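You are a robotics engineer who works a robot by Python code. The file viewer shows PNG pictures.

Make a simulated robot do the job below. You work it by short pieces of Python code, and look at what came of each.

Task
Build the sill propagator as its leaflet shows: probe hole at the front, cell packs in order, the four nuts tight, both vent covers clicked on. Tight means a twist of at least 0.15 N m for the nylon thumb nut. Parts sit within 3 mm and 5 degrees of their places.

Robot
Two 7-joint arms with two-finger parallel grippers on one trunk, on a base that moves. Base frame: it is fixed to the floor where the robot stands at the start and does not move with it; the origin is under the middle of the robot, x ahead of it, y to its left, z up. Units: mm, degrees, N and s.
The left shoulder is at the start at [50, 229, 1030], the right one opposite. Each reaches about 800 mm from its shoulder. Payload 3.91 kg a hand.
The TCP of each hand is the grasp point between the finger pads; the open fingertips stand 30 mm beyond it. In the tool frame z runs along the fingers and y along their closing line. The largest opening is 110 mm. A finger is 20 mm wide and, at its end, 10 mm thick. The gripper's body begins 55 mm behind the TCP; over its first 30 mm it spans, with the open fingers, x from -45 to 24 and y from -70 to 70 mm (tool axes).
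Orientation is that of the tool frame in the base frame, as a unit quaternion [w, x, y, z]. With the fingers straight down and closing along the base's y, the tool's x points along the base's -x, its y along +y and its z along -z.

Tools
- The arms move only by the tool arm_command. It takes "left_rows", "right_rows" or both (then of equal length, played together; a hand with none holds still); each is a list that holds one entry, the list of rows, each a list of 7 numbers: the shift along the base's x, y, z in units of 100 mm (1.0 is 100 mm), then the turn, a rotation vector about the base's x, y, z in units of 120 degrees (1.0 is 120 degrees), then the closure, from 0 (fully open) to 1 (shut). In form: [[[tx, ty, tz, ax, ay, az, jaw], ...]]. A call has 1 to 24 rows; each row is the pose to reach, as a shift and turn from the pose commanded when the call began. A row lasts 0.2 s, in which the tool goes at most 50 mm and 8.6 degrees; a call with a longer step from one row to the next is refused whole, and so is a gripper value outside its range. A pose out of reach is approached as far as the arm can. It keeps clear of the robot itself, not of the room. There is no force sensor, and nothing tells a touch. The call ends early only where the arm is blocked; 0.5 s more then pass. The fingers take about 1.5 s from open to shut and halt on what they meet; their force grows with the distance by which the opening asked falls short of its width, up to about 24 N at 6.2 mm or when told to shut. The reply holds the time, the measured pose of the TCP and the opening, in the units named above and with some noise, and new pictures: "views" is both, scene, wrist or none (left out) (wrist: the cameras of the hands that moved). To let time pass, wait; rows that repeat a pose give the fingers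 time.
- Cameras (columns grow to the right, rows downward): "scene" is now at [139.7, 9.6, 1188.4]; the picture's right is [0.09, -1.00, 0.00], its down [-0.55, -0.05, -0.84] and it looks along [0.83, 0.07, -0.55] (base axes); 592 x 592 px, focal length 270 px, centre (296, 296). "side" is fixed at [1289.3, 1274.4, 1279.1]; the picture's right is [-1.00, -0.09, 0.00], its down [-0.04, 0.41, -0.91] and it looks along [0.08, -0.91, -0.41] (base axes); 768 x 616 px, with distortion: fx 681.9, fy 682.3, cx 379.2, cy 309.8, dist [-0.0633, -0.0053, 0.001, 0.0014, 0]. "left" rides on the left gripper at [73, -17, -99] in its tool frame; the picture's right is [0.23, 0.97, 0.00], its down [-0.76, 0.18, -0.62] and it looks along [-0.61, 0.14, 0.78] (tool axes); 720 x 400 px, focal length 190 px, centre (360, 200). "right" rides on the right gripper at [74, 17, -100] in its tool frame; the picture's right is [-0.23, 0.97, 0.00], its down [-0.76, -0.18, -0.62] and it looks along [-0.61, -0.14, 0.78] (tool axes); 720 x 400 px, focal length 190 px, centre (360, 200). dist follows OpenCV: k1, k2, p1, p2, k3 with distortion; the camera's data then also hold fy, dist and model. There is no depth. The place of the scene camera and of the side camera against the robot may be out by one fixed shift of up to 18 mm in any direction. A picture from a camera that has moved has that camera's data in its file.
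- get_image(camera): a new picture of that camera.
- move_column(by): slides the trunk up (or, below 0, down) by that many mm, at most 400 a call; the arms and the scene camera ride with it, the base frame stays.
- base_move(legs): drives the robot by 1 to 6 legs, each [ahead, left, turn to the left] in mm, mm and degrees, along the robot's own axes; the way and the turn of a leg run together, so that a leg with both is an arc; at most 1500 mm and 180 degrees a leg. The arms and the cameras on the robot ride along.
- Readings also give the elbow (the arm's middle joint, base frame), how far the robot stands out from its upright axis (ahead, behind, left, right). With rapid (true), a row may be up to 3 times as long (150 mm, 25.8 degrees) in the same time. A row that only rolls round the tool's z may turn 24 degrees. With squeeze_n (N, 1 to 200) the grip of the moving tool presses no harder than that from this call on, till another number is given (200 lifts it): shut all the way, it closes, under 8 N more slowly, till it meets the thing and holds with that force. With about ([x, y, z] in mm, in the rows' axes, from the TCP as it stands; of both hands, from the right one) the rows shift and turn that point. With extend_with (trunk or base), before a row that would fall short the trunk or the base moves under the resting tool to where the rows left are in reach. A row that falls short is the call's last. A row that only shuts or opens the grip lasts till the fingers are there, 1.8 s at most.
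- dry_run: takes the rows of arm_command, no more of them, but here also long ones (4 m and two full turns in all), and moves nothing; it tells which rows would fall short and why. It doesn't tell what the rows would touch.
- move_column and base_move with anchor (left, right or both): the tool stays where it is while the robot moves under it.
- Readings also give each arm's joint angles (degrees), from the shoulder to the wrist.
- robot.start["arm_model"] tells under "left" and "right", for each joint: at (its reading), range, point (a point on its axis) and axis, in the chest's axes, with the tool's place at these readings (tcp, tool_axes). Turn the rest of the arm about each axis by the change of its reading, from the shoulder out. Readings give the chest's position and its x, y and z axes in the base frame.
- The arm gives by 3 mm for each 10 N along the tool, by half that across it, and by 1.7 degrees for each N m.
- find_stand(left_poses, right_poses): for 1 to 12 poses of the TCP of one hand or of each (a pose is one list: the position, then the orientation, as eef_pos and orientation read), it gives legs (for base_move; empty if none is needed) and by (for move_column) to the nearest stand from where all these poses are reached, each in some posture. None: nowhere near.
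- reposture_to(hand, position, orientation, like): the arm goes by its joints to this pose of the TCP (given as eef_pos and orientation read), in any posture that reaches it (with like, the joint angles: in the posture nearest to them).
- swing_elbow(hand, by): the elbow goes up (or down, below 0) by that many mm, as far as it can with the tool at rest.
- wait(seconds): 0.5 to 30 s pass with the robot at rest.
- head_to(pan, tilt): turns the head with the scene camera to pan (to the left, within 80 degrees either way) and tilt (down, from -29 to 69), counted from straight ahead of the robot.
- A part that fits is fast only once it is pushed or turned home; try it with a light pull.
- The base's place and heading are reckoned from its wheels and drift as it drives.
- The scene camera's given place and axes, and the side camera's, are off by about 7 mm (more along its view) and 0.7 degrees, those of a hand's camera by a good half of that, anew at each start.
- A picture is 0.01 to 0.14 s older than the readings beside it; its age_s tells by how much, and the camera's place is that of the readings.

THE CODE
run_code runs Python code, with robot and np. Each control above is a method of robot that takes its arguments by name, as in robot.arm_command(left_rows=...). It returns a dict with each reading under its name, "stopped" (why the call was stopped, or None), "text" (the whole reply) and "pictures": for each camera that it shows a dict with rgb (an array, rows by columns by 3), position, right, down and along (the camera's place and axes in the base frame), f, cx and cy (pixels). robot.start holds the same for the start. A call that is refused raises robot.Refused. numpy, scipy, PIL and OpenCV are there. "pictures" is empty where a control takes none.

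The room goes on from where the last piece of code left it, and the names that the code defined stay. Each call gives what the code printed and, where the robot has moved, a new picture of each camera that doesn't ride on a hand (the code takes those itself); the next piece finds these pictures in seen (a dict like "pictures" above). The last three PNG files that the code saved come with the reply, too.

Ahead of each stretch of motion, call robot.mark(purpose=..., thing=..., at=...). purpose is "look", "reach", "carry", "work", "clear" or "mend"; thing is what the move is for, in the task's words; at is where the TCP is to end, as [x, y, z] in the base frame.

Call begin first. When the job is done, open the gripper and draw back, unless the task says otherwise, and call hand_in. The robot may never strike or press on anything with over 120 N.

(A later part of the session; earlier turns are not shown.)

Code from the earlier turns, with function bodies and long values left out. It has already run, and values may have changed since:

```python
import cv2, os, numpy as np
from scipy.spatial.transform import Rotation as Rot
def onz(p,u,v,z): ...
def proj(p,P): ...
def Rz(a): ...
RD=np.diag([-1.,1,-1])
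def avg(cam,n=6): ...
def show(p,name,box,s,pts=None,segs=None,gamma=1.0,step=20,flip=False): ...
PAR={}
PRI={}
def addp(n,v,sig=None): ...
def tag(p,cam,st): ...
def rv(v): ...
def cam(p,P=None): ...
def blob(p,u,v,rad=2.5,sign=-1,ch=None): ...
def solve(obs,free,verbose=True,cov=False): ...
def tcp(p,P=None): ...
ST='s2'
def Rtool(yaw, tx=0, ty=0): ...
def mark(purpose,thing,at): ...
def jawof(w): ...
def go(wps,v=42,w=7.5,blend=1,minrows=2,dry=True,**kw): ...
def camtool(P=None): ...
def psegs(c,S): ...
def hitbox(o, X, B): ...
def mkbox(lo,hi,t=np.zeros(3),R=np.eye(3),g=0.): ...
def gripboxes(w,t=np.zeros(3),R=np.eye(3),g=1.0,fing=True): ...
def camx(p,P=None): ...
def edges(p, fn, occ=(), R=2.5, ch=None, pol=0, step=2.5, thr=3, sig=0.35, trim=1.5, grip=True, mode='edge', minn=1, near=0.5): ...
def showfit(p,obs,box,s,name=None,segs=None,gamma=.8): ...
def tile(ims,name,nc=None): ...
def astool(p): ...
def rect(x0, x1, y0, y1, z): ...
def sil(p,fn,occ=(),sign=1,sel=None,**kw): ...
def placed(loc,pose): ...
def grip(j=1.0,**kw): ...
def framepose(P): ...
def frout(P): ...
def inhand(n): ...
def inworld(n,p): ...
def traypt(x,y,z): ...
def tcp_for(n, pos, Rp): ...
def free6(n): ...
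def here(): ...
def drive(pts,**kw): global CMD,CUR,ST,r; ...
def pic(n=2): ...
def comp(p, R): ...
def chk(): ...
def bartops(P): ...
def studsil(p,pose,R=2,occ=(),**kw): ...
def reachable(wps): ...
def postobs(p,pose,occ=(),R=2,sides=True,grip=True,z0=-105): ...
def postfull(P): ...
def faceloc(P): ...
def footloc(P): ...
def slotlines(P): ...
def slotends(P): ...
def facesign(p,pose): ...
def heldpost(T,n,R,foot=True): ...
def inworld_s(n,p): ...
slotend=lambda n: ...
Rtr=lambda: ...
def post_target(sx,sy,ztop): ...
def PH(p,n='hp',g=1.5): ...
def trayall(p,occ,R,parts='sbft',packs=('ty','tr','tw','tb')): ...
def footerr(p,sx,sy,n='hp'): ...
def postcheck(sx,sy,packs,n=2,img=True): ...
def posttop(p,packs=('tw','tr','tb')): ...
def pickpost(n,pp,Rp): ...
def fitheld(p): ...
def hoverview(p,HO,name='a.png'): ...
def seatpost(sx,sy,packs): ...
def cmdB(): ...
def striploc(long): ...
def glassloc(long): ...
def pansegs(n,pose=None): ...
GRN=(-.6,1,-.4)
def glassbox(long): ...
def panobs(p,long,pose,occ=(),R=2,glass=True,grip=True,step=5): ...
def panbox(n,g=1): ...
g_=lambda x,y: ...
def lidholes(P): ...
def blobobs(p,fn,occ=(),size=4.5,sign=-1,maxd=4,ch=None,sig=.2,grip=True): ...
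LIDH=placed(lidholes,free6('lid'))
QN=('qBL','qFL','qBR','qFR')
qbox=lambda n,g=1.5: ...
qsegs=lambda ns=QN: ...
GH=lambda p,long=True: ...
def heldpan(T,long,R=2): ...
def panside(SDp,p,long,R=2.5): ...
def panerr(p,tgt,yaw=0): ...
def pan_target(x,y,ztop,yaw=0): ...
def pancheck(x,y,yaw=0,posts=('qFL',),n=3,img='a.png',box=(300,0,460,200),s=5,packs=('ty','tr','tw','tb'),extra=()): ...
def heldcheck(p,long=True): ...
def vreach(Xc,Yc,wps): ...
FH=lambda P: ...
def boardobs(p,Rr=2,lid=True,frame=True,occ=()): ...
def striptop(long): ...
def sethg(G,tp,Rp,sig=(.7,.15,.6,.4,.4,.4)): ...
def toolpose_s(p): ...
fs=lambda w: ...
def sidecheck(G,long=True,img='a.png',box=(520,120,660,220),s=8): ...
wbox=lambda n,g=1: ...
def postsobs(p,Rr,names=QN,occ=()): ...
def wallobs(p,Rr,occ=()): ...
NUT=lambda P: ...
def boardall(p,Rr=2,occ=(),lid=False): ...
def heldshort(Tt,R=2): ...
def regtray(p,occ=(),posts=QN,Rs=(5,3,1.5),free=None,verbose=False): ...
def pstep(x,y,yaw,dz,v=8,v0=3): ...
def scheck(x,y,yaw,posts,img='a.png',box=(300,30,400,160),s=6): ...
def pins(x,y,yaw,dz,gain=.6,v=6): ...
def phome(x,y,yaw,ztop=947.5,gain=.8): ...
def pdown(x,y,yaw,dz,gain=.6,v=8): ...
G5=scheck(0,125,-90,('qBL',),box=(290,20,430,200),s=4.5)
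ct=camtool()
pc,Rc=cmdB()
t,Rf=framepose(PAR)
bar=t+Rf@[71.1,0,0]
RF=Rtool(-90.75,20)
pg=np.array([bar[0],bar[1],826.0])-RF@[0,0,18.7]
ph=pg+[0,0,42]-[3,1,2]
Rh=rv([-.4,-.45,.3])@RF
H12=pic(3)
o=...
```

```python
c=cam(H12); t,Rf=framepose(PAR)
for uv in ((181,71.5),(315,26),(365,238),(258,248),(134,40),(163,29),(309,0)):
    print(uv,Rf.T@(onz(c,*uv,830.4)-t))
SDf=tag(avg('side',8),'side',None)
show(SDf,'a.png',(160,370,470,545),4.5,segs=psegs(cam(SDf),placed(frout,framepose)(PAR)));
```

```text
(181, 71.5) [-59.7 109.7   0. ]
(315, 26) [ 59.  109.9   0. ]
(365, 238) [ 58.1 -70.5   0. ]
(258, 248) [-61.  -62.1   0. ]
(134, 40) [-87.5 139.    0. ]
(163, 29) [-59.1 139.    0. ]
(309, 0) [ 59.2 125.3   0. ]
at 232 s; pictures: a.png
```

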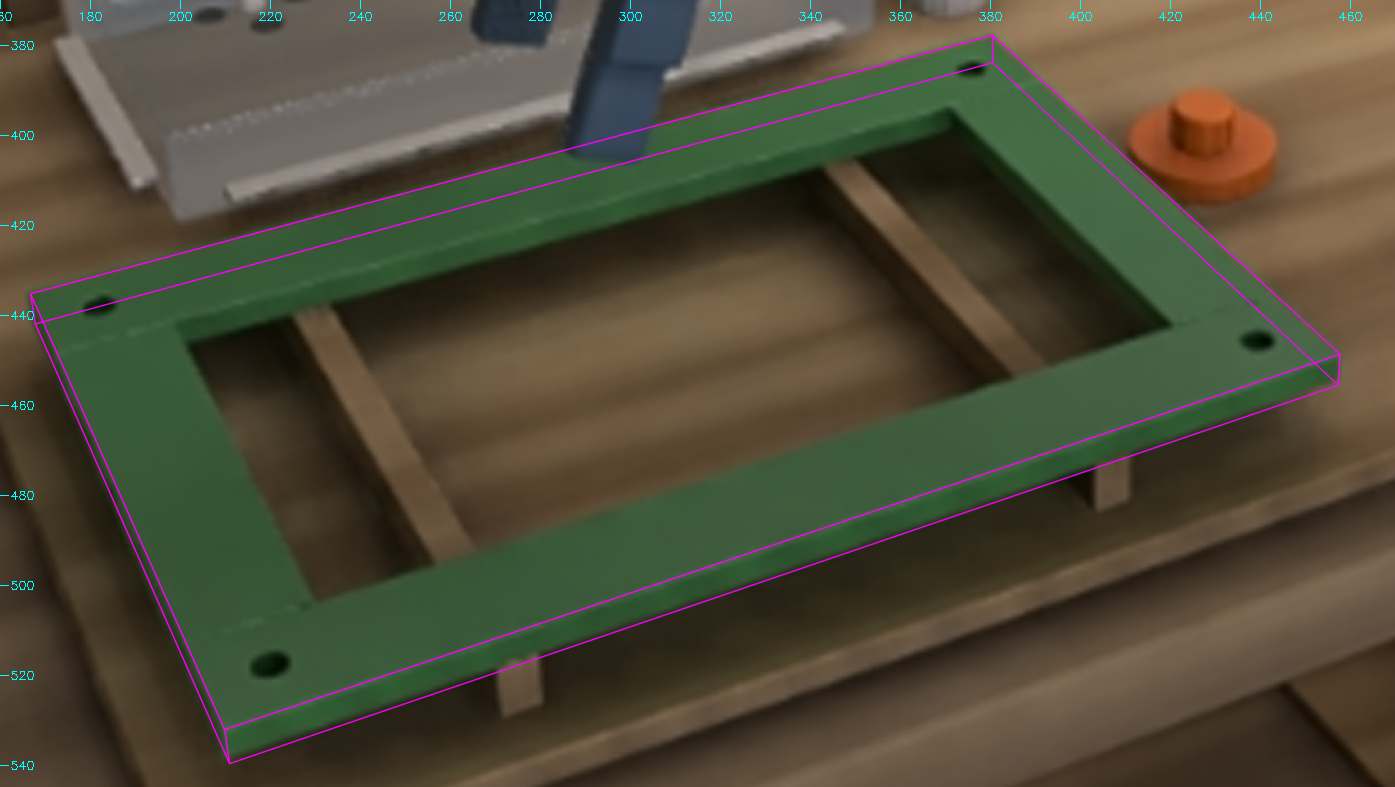

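```python
addp('fd',[89,139,59,109,8.5],[1,1,1,1,1.5]); addp('fr',[*framepose(PAR)[0],0,0,PAR['frame'][2]],[2,2,1,.1,.1,.3])
def frameobs(p,pose,R=2,occ=(),holes=True,grip=True,step=6,thr=2):
    c=camx(p); t,Rp=pose(PAR); cl=Rp.T@(c['position']-t); d=PAR['fd']
    o=sil(p,placed(frout,pose),occ,R=R,ch=GRN,step=step,thr=thr,sig=.4,grip=grip)
    # inner opening: the lower edge where the wall faces the camera, else the upper one
    low=[cl[1]>-d[3],cl[0]<d[2],cl[1]<d[3],cl[0]>-d[2]]
    def inner(P):
        d=P['fd']; S=rect(-d[2],d[2],-d[3],d[3],0)
        for i in range(4):
            if low[i]: S[i,:,2]=-d[4]
        m=(S[:,1]-S[:,0]); m/=np.linalg.norm(m,axis=1)[:,None]; S[:,0]+=14*m; S[:,1]-=14*m
        return S
    o+=edges(p,placed(inner,pose),occ,R=R,ch=GRN,pol=-1,step=step,thr=thr,sig=.4,grip=grip)
    if holes: o+=blobobs(p,placed(lambda P:np.array([(sx*75,sy*125,0) for sx in(-1,1) for sy in (-1,1)],float),pose),occ,size=4,maxd=3,grip=bool(grip),sig=.25)
    return o
addp('sf6',np.zeros(6),[2,2,2,.05,.05,.05]); SDf['jit']='sf6'
for Rr in (3,1.5):
    o=frameobs(H12,free6('fr'),Rr)+blobobs(H12,LIDH,size=3.5); o2=frameobs(SDf,free6('fr'),Rr,gripboxes(58,*tcp(H12),g=4),thr=1.5)
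    solve(o+o2,['fr','fd',H12['jit'],'sf6'],verbose=(Rr<2))
print(tcp(H12)[0])
tile([showfit(H12,o,(120,0,420,270),2.6),showfit(SDf,o2,(160,370,470,545),2.6)],'a.png')
```

```text
fr [ 127.   1154.43  831.68    0.04   -0.06   -0.73] +- [0.41 0.4  0.65 0.06 0.07 0.06]
fd [ 89.73 139.59  59.96 110.03   7.48] +- [0.15 0.13 0.11 0.15 0.13]
j84 [ 0.29 -0.41  0.01  0.05 -0.03 -0.1 ] +- [0.5  0.29 0.54 0.09 0.1  0.07]
sf6 [-1.57  0.56  2.09 -0.01 -0.01  0.01] +- [0.8  0.74 0.87 0.04 0.04 0.05]
n 334 med px 0.108 rms 0.183
[ 200.9 1145.2  887.2]
at 232 s; pictures: a.png
```

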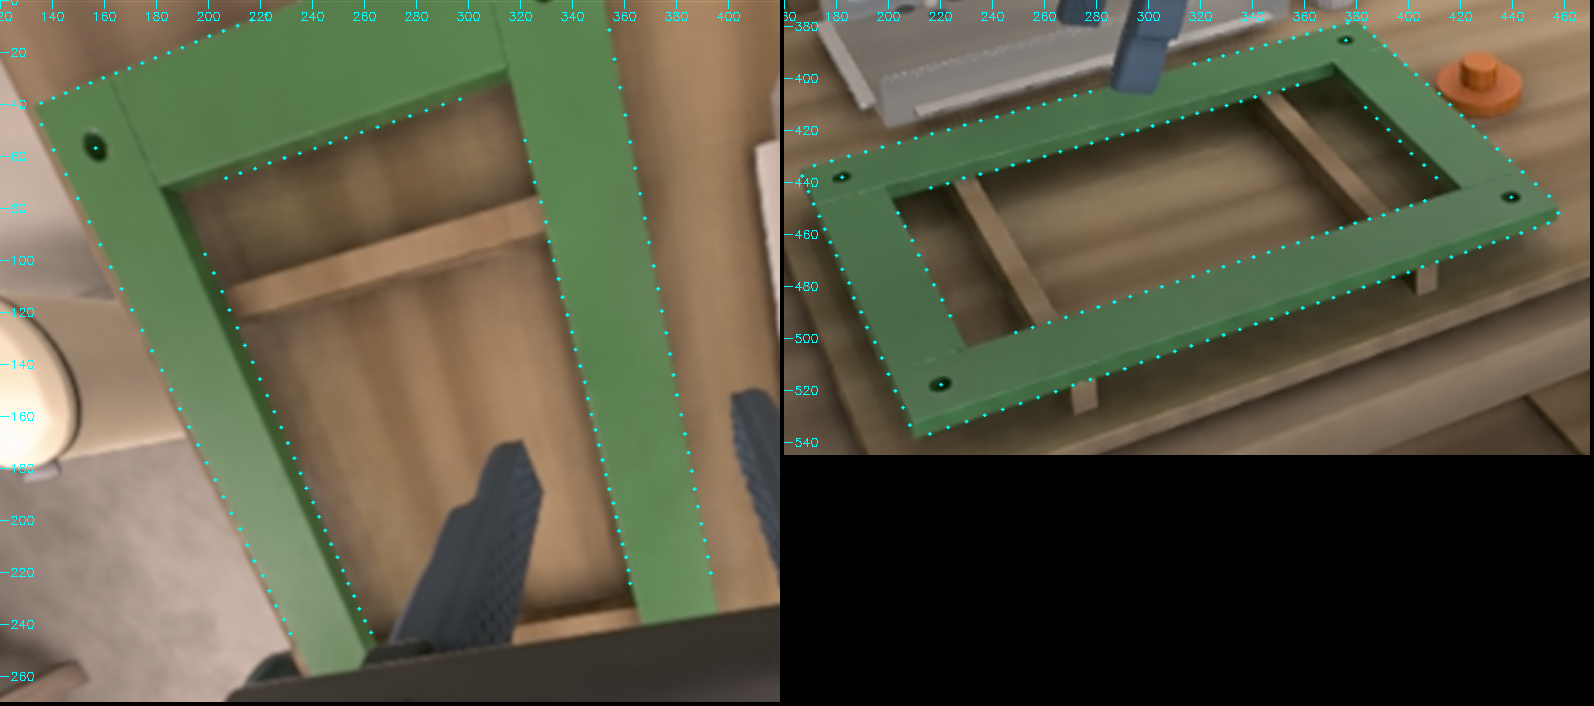

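```python
t,Rf=free6('fr')(PAR); bar=t+Rf@[74.9,0,-4]
pg=bar-RF@[0,0,19]; print(pg)
pt,Rt=comp(pg,Rtool(-90.73,20))
go([(pt+[0,0,15],Rt,jawof(48),25),(pt,Rt,jawof(44),14)])
grip(1.0,squeeze_n=200)
G1=pic(3); TG1=astool(G1)
t1,R1_=tcp(G1); a=R1_.T@(t-t1); B=RD.T@R1_.T@Rf
addp('hf',np.r_[a,np.degrees(Rot.from_matrix(B).as_rotvec())],[2,1,2,1,1,1]); print(PAR['hf'])
for Rr in (4,2,1.5):
    HO=frameobs(TG1,inhand('hf'),Rr,grip='all'); solve(HO,['hf'],verbose=(Rr<2))
showfit(TG1,HO,(20,0,460,280),3,'a.png');
```

```text
[ 201.9 1147.   845.6]
t 233.0 tcp [ 202.1 1145.3  845.2] yaw -90.78 lag [ 5.83 -2.64  3.19] [ 0.19  0.58 -0.52] w 44.0 q [  72   25 -103   48  -86   44   -6] elb [ 159.  817. 1154.] chest 1247.2
t 233.7 tcp [ 201.5 1146.1  843.4] yaw -90.88 lag [ 5.28 -1.88  1.44] [ 0.37  0.47 -0.62] w 29.5 q [  72   25 -103   49  -86   44   -5] elb [ 158.  815. 1155.] chest 1247.2
[  2.8 -74.6  13.6 -15.4 -15.6  89.2]
hf [  2.33 -74.84  14.77 -15.5  -15.78  89.24] +- [0.1  0.07 0.17 0.11 0.06 0.04]
n 113 med px 0.167 rms 0.232
at 234 s; pictures: scene, side, a.png
```

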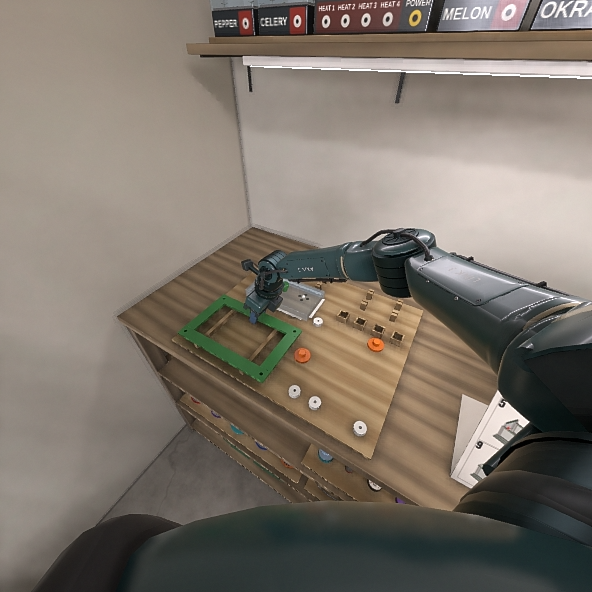

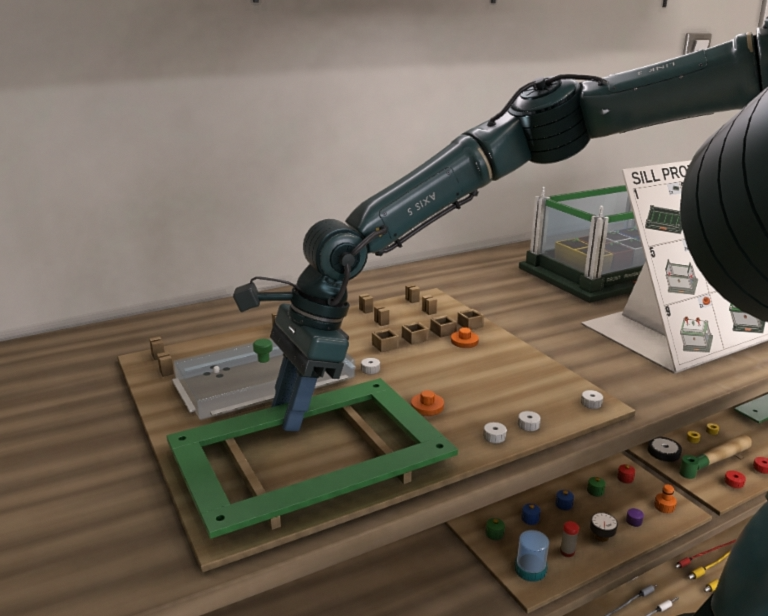

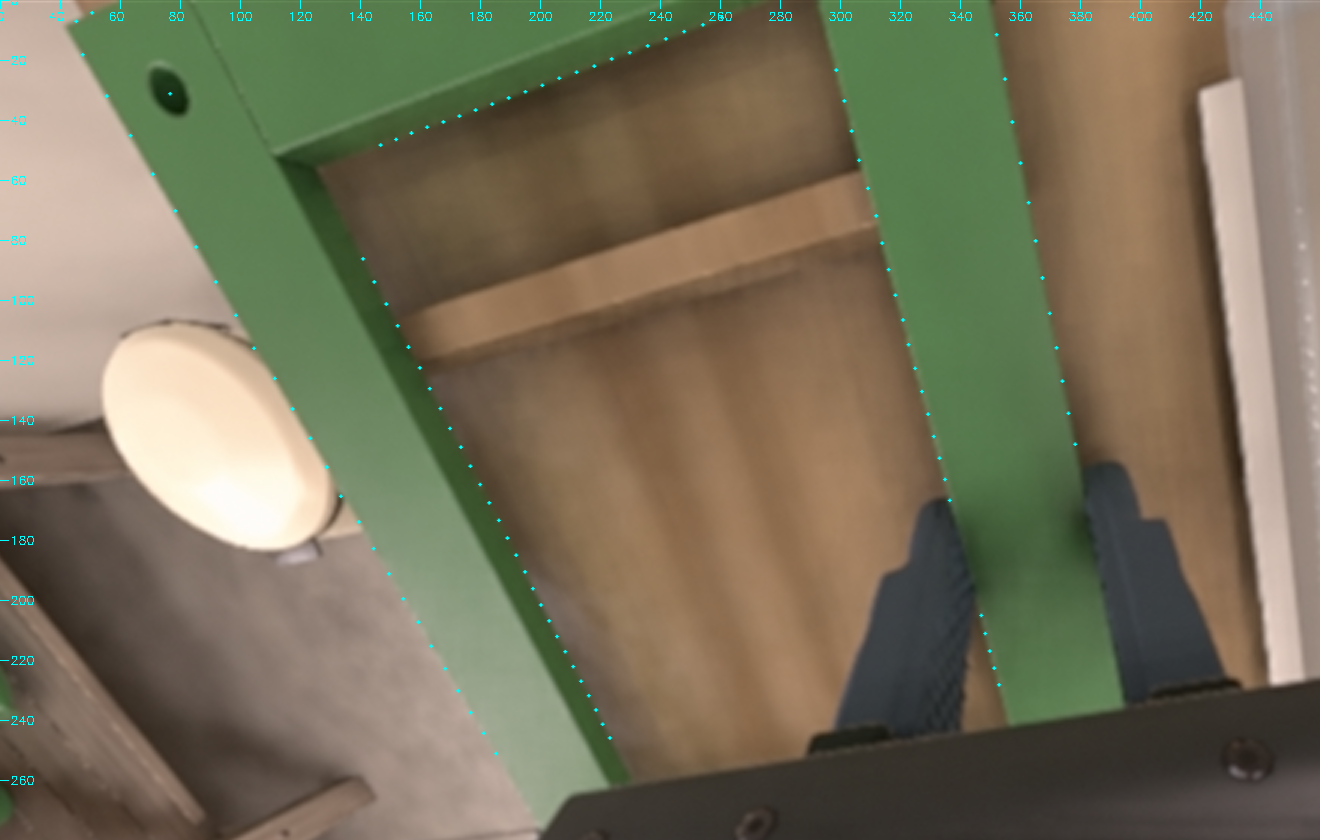

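```python
mark('carry','green frame',(480,382,972))
pc,Rc=cmdB(); old=PAR['hf'].copy()
go([(pc+[0,0,14],Rc,None,7),(pc+[4,-4,58],Rc,None,18)])
G2=pic(3); TG2=astool(G2); PRI['hf']=(old.copy(),np.array([2,1,2,2,2,1.]))
for Rr in (6,3,1.5):
    HO=frameobs(TG2,inhand('hf'),Rr,grip='all'); solve(HO,['hf'],verbose=(Rr<2))
print('change',PAR['hf']-old)
t,Rf=inworld('hf',G2)(PAR); print(t,np.degrees(Rot.from_matrix(Rf).as_rotvec()))
showfit(TG2,HO,(20,0,460,280),3,'a.png');
```

```text
t 235.4 tcp [ 206.4 1142.5  899.9] yaw -90.68 lag [ 6.14 -1.41 -0.06] [ 0.58  0.53 -0.43] w 29.5 q [  79   31 -104   59  -88   49    0] elb [ 179.  799. 1190.] chest 1247.2
hf [  2.87 -74.92  15.02 -15.93 -15.82  89.23] +- [0.11 0.07 0.18 0.12 0.07 0.05]
n 112 med px 0.269 rms 0.397
change [ 0.5 -0.1  0.3 -0.4 -0.  -0. ]
[ 131.5 1151.2  886.9] [-0.3  0.1 -0.4]
at 235 s; pictures: scene, side, a.png
```

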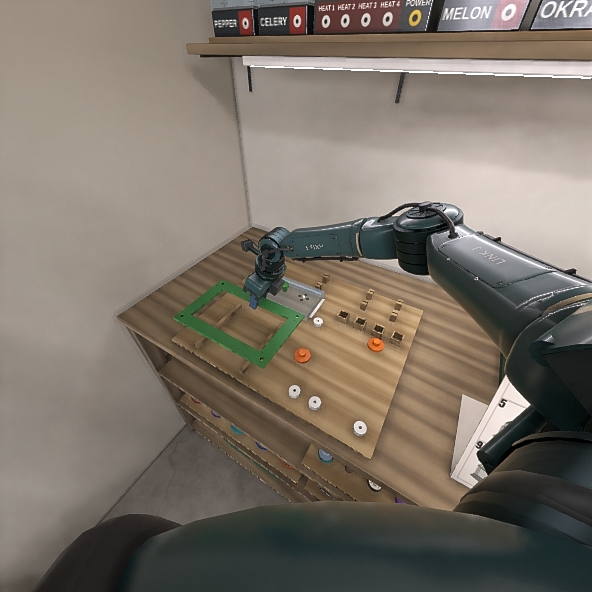

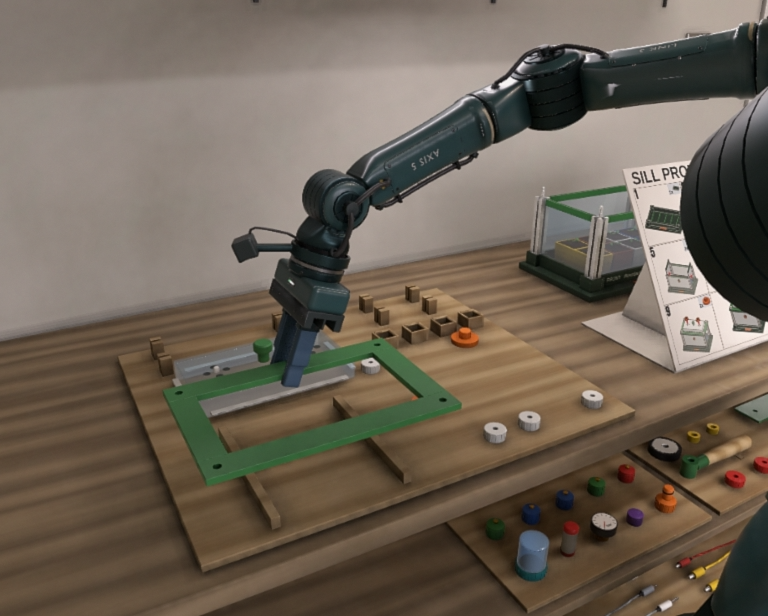

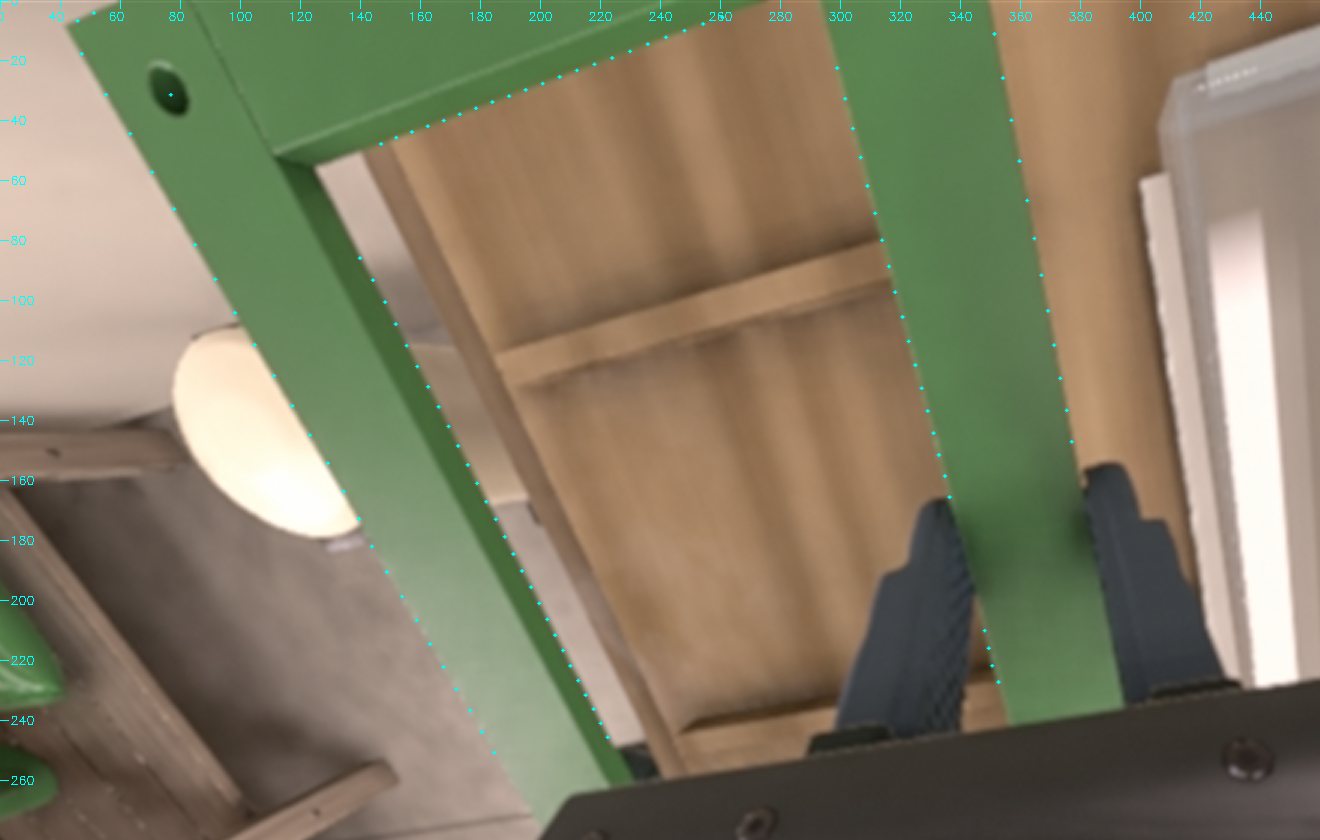

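```python
SDf2=tag(avg('side',8),'side',None); SDf2['jit']='sf6'
PRI['hf']=(PAR['hf'].copy(),np.array([2,1,2,2,2,1.]))
for Rr in (3,1.5):
    HO=frameobs(TG2,inhand('hf'),1.5,grip='all'); o2=frameobs(SDf2,inworld('hf',G2),Rr,gripboxes(30,*tcp(G2),g=4),thr=1.5)
    solve(HO+o2,['hf',G2['jit']],verbose=(Rr<2))
pc,Rc=cmdB()
go([(pc+[45,-45,55],Rc,None),([430,870,1018],Rc,None),([468,700,1022],Rc,None),([470,560,1020],Rc,None)],v=40)
G3=drive([(-301,533,None)])
addp('wL',[*traypt(0,125,949.5),0,0,-91.14],[.5,.5,3,.3,.3,.1]); WN=['wF','wB','wR','wL']
def frboxes(pose,g=1.5):
    t,R=pose(PAR); return [mkbox(lo,hi,t,R,g) for lo,hi in (((-90,-140,-8),(-60,140,0)),((60,-140,-8),(90,140,0)),((-90,-140,-8),(90,-110,0)),((-90,110,-8),(90,140,0)))]
o=regtray(G3,frboxes(inworld('hf',G3)),QN,Rs=(8,5,3,1.5),free=[ST],verbose=True)
print(tcp(G3)[0],here())
showfit(G3,o,(40,0,460,280),3.2,'a.png',segs=np.concatenate([placed(bartops,free6(n))(PAR) for n in QN]));
```

```text
hf [  2.7  -74.95  14.82 -15.71 -15.86  89.18] +- [0.09 0.07 0.16 0.1  0.06 0.04]
j86 [-0.14 -0.93  1.22  0.26 -0.04 -0.18] +- [0.35 0.23 0.31 0.07 0.09 0.07]
n 283 med px 0.141 rms 0.293
t 239.6 tcp [ 474.1  560.2 1023.5] yaw -90.71 lag [4.08 0.15 3.53] [ 0.55  0.55 -0.45] w 29.5 q [ 86  99 -98  51 -62  78 -82] elb [ 181.  454. 1247.] chest 1248.2
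legs [[-150.3, -85.7, 0.0]] here [-301.1  531.6   60.2]
t 241.4 tcp [ 472.3  387.1 1024.3] yaw -90.75 lag [4.07 0.15 3.54] [ 0.55  0.55 -0.45] w 29.5 q [ 86  99 -98  51 -62  78 -82] elb [ 179.  287. 1248.] chest 1248.4
s10 [3.61 0.68 0.27] +- [0.08 0.73 0.06]
n 109 med px 0.176 rms 0.317
[ 469.7  385.4 1024.3] (np.float64(-303.2434987415515), np.float64(532.385572057044), 60.010569820356146)
at 241 s; pictures: scene, side, a.png
```

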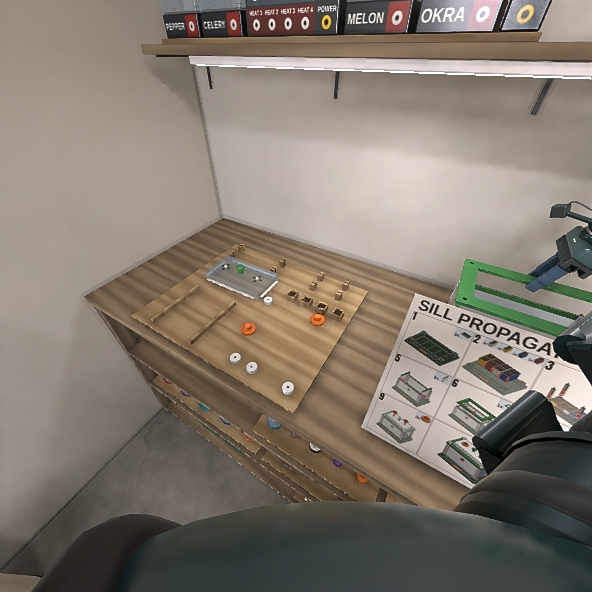

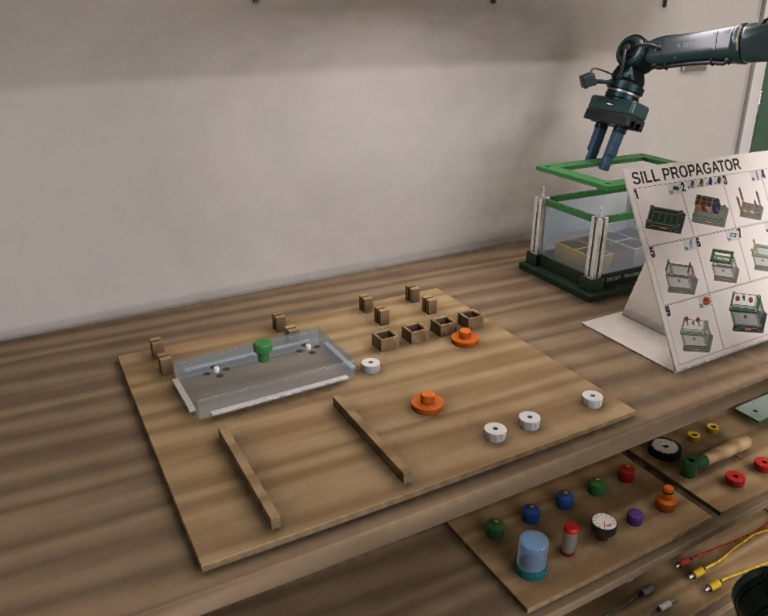

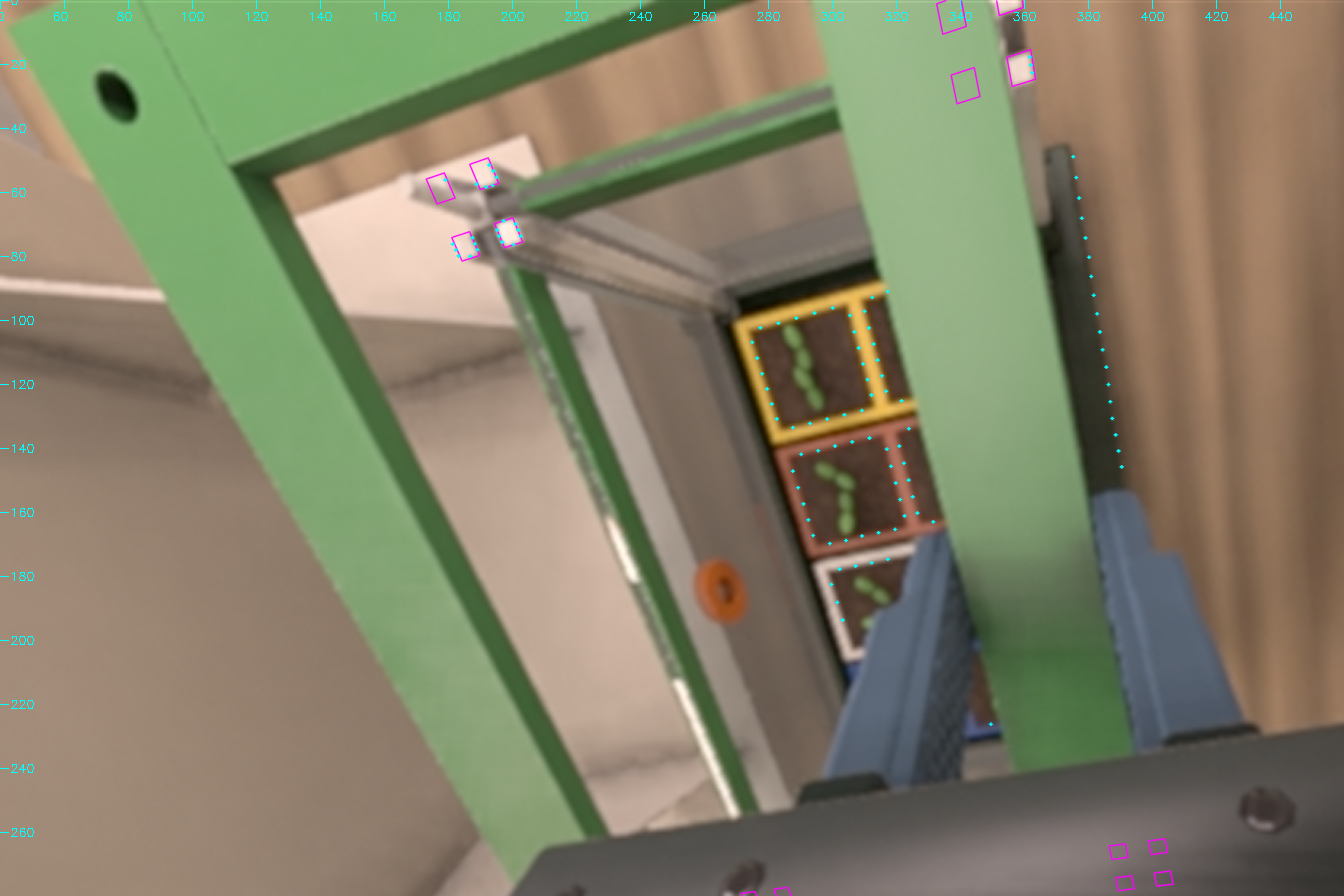

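```python
HQ={'qFL':(-75,125),'qBL':(75,125),'qFR':(-75,-125),'qBR':(75,-125)}
def regbox(p,occ=(),Rs=(4,2.5,1.5),free=None,verbose=False,posts=QN):
    for Rr in Rs:
        o=trayall(p,list(occ)+[qbox(n,3) for n in QN]+[wbox(n) for n in WN],Rr,parts='sft')
        if Rr<3: o+=postsobs(p,Rr,posts,occ)+wallobs(p,min(Rr,2),occ)
        solve(o,free or [p['jit']],verbose=verbose and Rr==Rs[-1])
    return o
def frerr(p):
    t,R=inworld('hf',p)(PAR)
    for n,(x,y) in HQ.items(): print(n,(t+R@[x,y,-8]-traypt(x,y,950)).round(1),end=' ')
    print('tilt',np.degrees(Rot.from_matrix(Rtr().T@R).as_rotvec()).round(2))
def frcheck(img='a.png',fit=True):
    p=pic(3); Tp=astool(p); old=PAR['hf'].copy(); PRI['hf']=(old.copy(),np.array([.3,.2,.3,.2,.2,.15]))
    for Rr in (2.5,1.5):
        HO=frameobs(Tp,inhand('hf'),Rr,grip='all'); solve(HO,['hf'],verbose=False)
    print('in-hand change',(PAR['hf']-old).round(2))
    if not fit: PAR['hf'][:]=old
    o=regbox(p,frboxes(inworld('hf',p)),verbose=True); frerr(p)
    S=tag(avg('side',8),'side',None)
    if img: tile([showfit(p,o,(40,0,420,260),2.2,None),show(S,None,(525,150,665,240),6.3,gamma=.75)],img)
    return p,S
o=regbox(G3,frboxes(inworld('hf',G3)),verbose=True); frerr(G3)
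frt=lambda zb:tcp_for('hf',traypt(0,0,zb+8),Rtr())
pt,Rt=comp(*frt(974))
go([(pt+[0,0,8],Rt,None,14),(pt,Rt,None,8)])
G4,S4=frcheck()
```

```text
j87 [ 0.77  0.3  -0.37 -0.03  0.16  0.08] +- [0.36 0.28 0.13 0.06 0.07 0.04]
n 217 med px 0.196 rms 0.335
qFL [-10.5   3.9  52.7] qBL [-10.5   5.1  52.7] qFR [-8.5  3.9 53.6] qBR [-8.5  5.1 53.5] tilt [-0.2  0.   0.5]
t 243.0 tcp [479.8 380.7 995.1] yaw -91.38 lag [4.79 0.58 3.47] [ 0.42  0.46 -0.44] w 29.5 q [  84   95 -105   44  -53   74  -87] elb [ 182.  298. 1245.] chest 1248.4
in-hand change [-0.1  0.1 -0.5  0.3 -0.1  0.1]
j88 [-1.    0.44  0.66 -0.16  0.02  0.17] +- [0.37 0.3  0.13 0.06 0.08 0.05]
n 210 med px 0.219 rms 0.331
qFL [-1.  -0.  24.2] qBL [-1.   0.2 25.4] qFR [-0.6 -0.  24.8] qBR [-0.6  0.2 26. ] tilt [-0.1 -0.5  0.1]
at 243 s; pictures: scene, side, a.png
```

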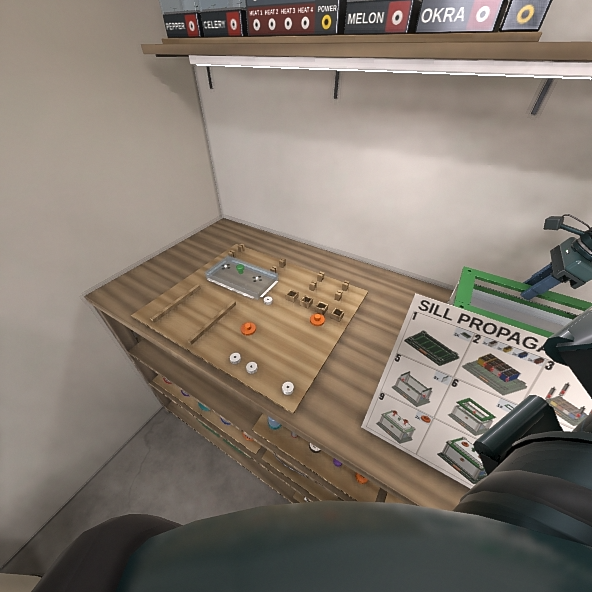

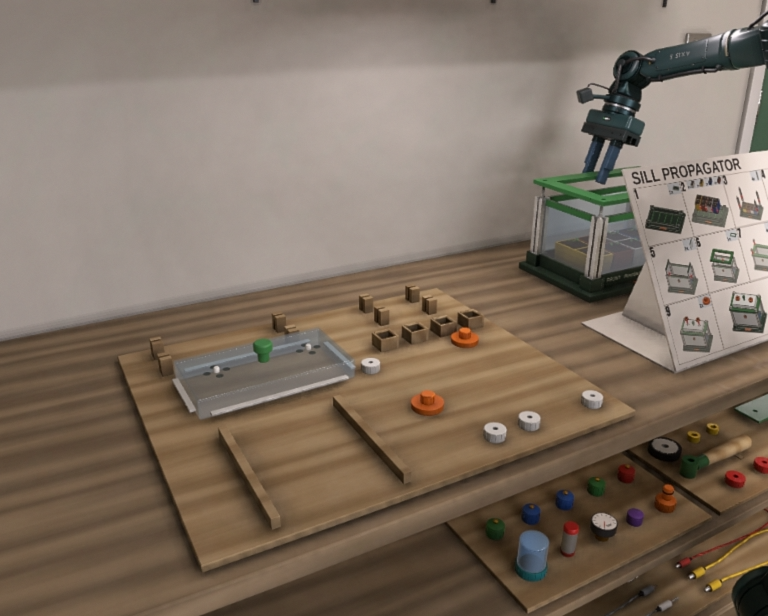

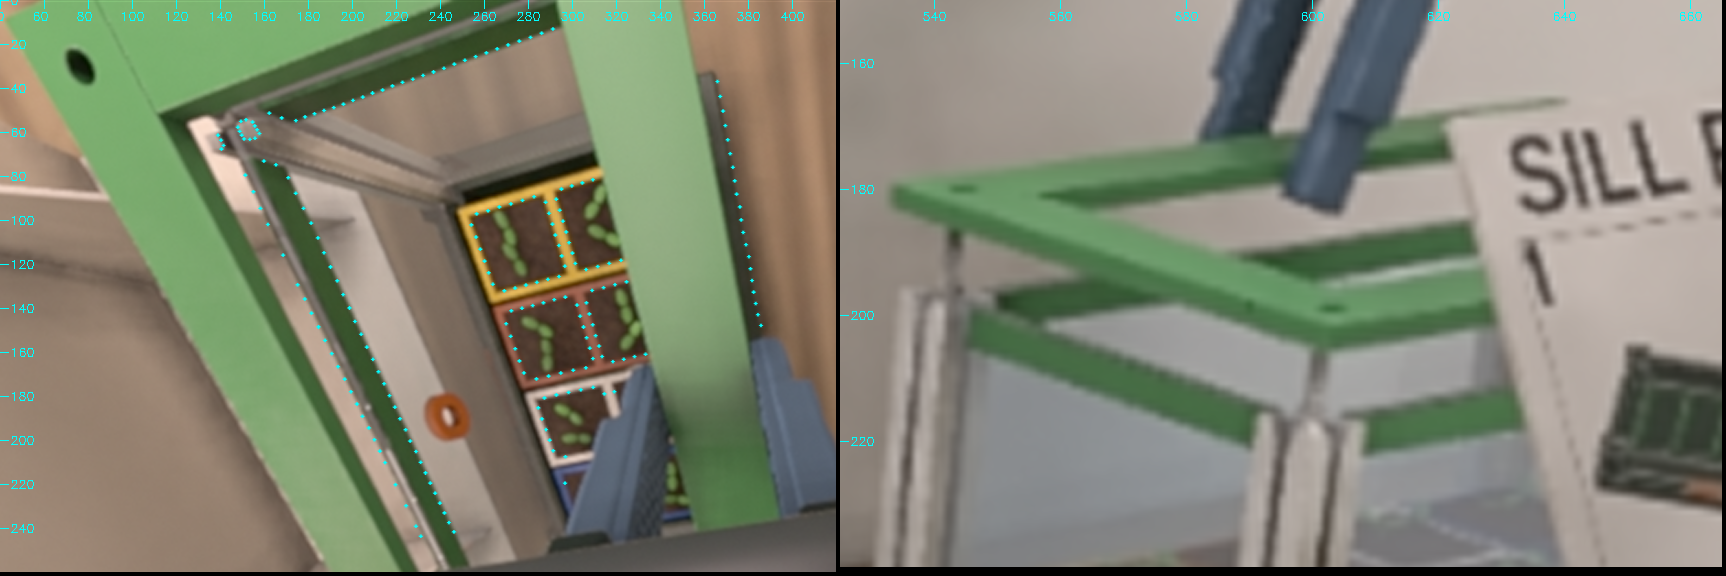

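```python
cS=cam(S4); t,R=inworld('hf',G4)(PAR)
ims=[]
for n in ('qBL','qFL'):
    x,y=HQ[n]; h=proj(cS,t+R@[x,y,0])[0]; tq,Rq=free6(n)(PAR); ax=proj(cS,[tq+Rq@[0,0,z] for z in (0,10,18,33)])
    hb=blob(S4,h[0]+.5,h[1]+.5,rad=2.5,sign=-1)
    print(n,'hole pred',h.round(2),'seen',hb.round(2),'axis',ax.round(2).tolist())
    ims.append(show(S4,None,(int(h[0])-16,int(h[1])-6,int(h[0])+14,int(h[1])+34),20,pts=[([h],(255,0,0)),(ax,(0,255,255))],gamma=.75))
tile(ims,'a.png')
print(np.round([ (proj(cS,traypt(-75,125,960)+d)-proj(cS,traypt(-75,125,960)))[0] for d in np.eye(3)],3).tolist())
```

```text
qBL hole pred [544.6 178.3] seen [544.5 179.9] axis [[542.6, 195.84], [543.04, 190.65], [543.39, 186.48], [544.04, 178.61]]
qFL hole pred [603.3 197.5] seen [603.1 198.9] axis [[600.47, 215.67], [601.19, 210.01], [601.77, 205.46], [602.86, 196.87]]
[[-0.433, -0.142], [-0.421, 0.075], [0.074, -0.568]]
at 243 s; pictures: a.png
```

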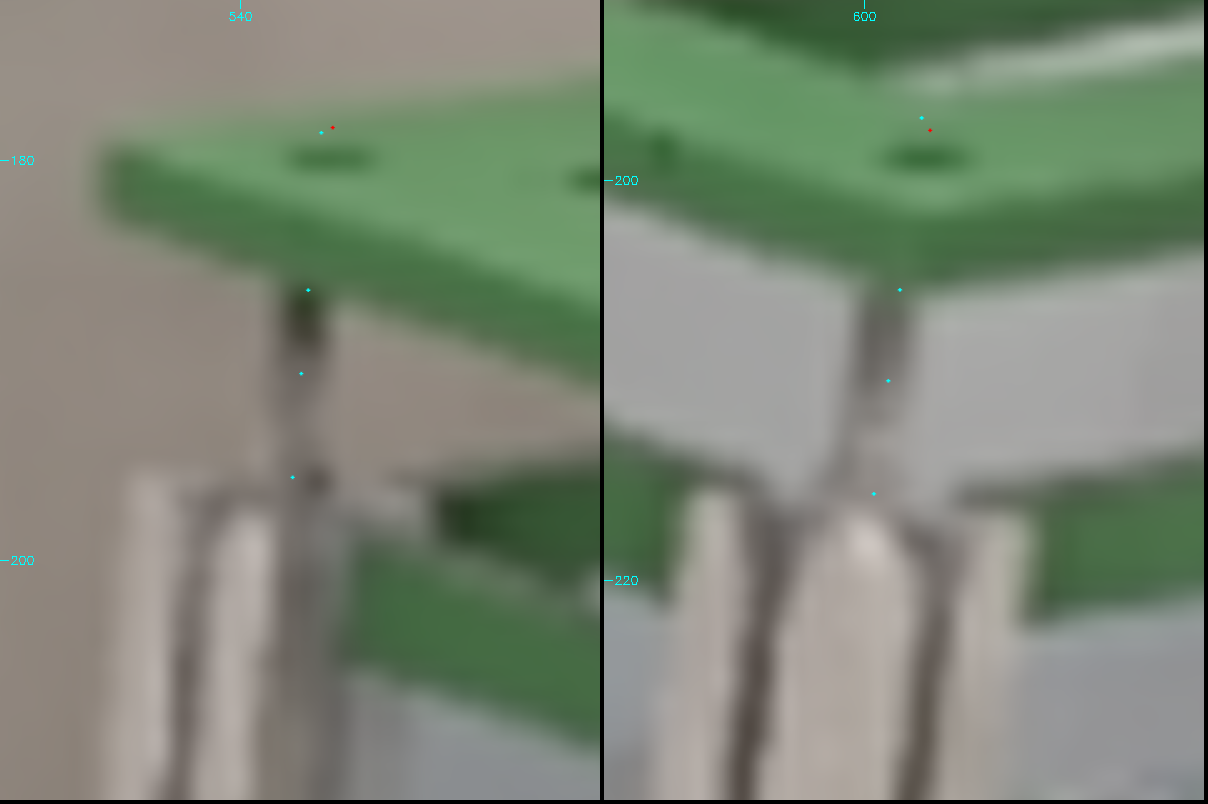

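```python
pt,Rt=comp(*frt(959)); pc,Rc=cmdB()
pt=pt+[.2,.3,0]
print(pt-pc)
go([([pt[0],pt[1],pc[2]-3],Rt,None,2),(pt,Rt,None,4.5)])
G5,S5=frcheck(fit=False)
```

```text
[  1.2   0.  -16.7]
t 244.5 tcp [480.3 381.8 977.4] yaw -91.29 lag [4.07 1.71 2.47] [ 0.34  0.42 -0.25] w 29.5 q [  81   92 -109   41  -47   72  -90] elb [ 191.  311. 1241.] chest 1248.4
in-hand change [-0.9  0.   0.  -0.   0.1  0. ]
j89 [ 0.9   0.17  2.08 -0.11  0.04  0.14] +- [0.44 0.44 0.16 0.09 0.1  0.06]
n 147 med px 0.234 rms 0.306
qFL [1.  0.7 9.3] qBL [1.  1.2 9.4] qFR [1.7 0.7 9.4] qBR [1.7 1.1 9.5] tilt [-0.  -0.   0.2]
at 245 s; pictures: scene, side, a.png
```

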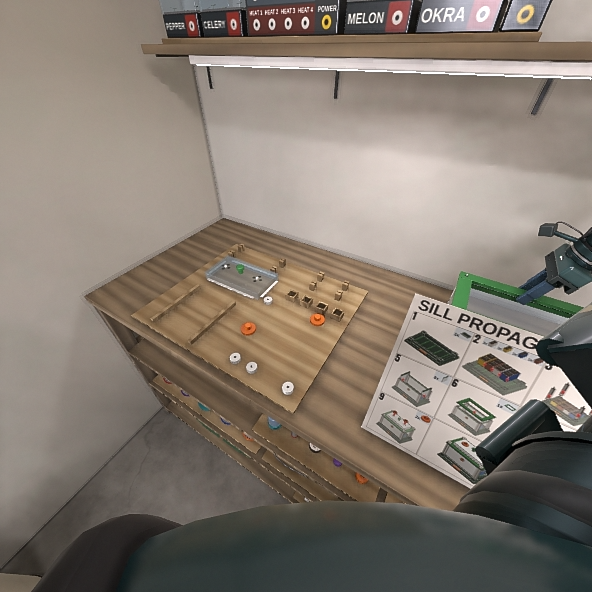

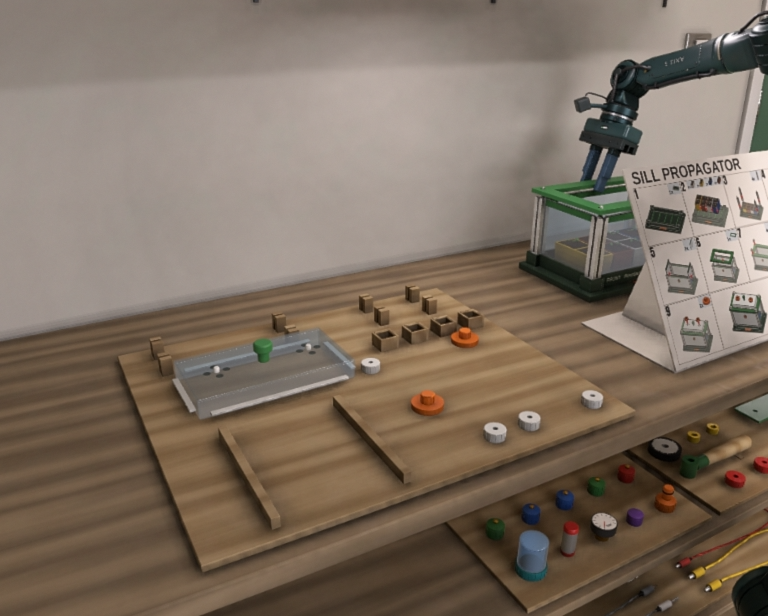

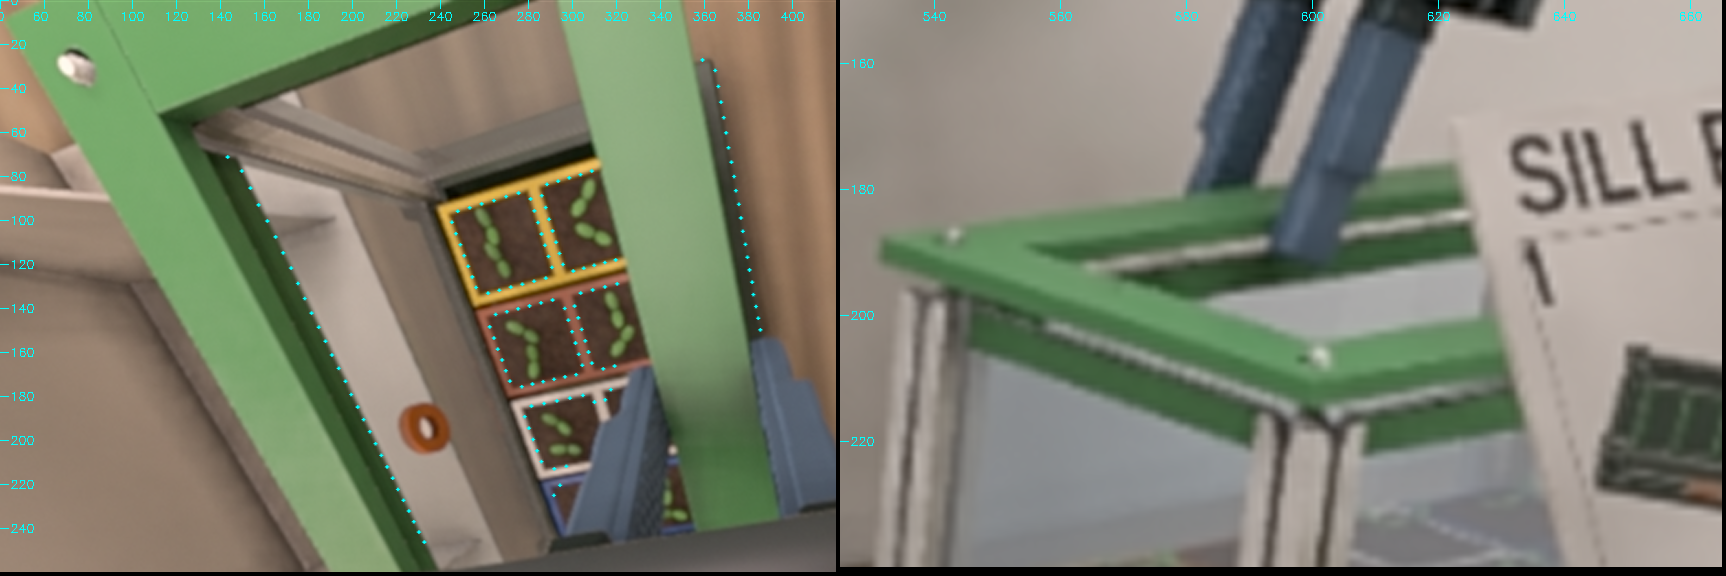

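```python
pc,Rc=cmdB()
go([(pc+[-.6,-.5,-10.5],Rc,None,4)])
G6,S6=frcheck(fit=False)
```

```text
t 245.6 tcp [480.1 379.7 971.7] yaw -91.47 lag [4.46 0.11 7.24] [ 0.19  0.33 -0.43] w 29.5 q [  80   92 -111   40  -44   70  -92] elb [ 192.  312. 1241.] chest 1248.1
in-hand change [-0.2  0.1  0.6  0.1  0.1  0. ]
j90 [ 0.46  0.41 -0.02  0.23  0.03  0.21] +- [0.43 0.47 0.22 0.1  0.1  0.06]
n 122 med px 0.211 rms 0.303
qFL [ 0.7 -0.8  1.7] qBL [ 0.7 -0.6  2. ] qFR [ 0.9 -0.8  1. ] qBR [ 0.9 -0.6  1.3] tilt [ 0.2 -0.1  0.1]
at 246 s; pictures: scene, side, a.png
```

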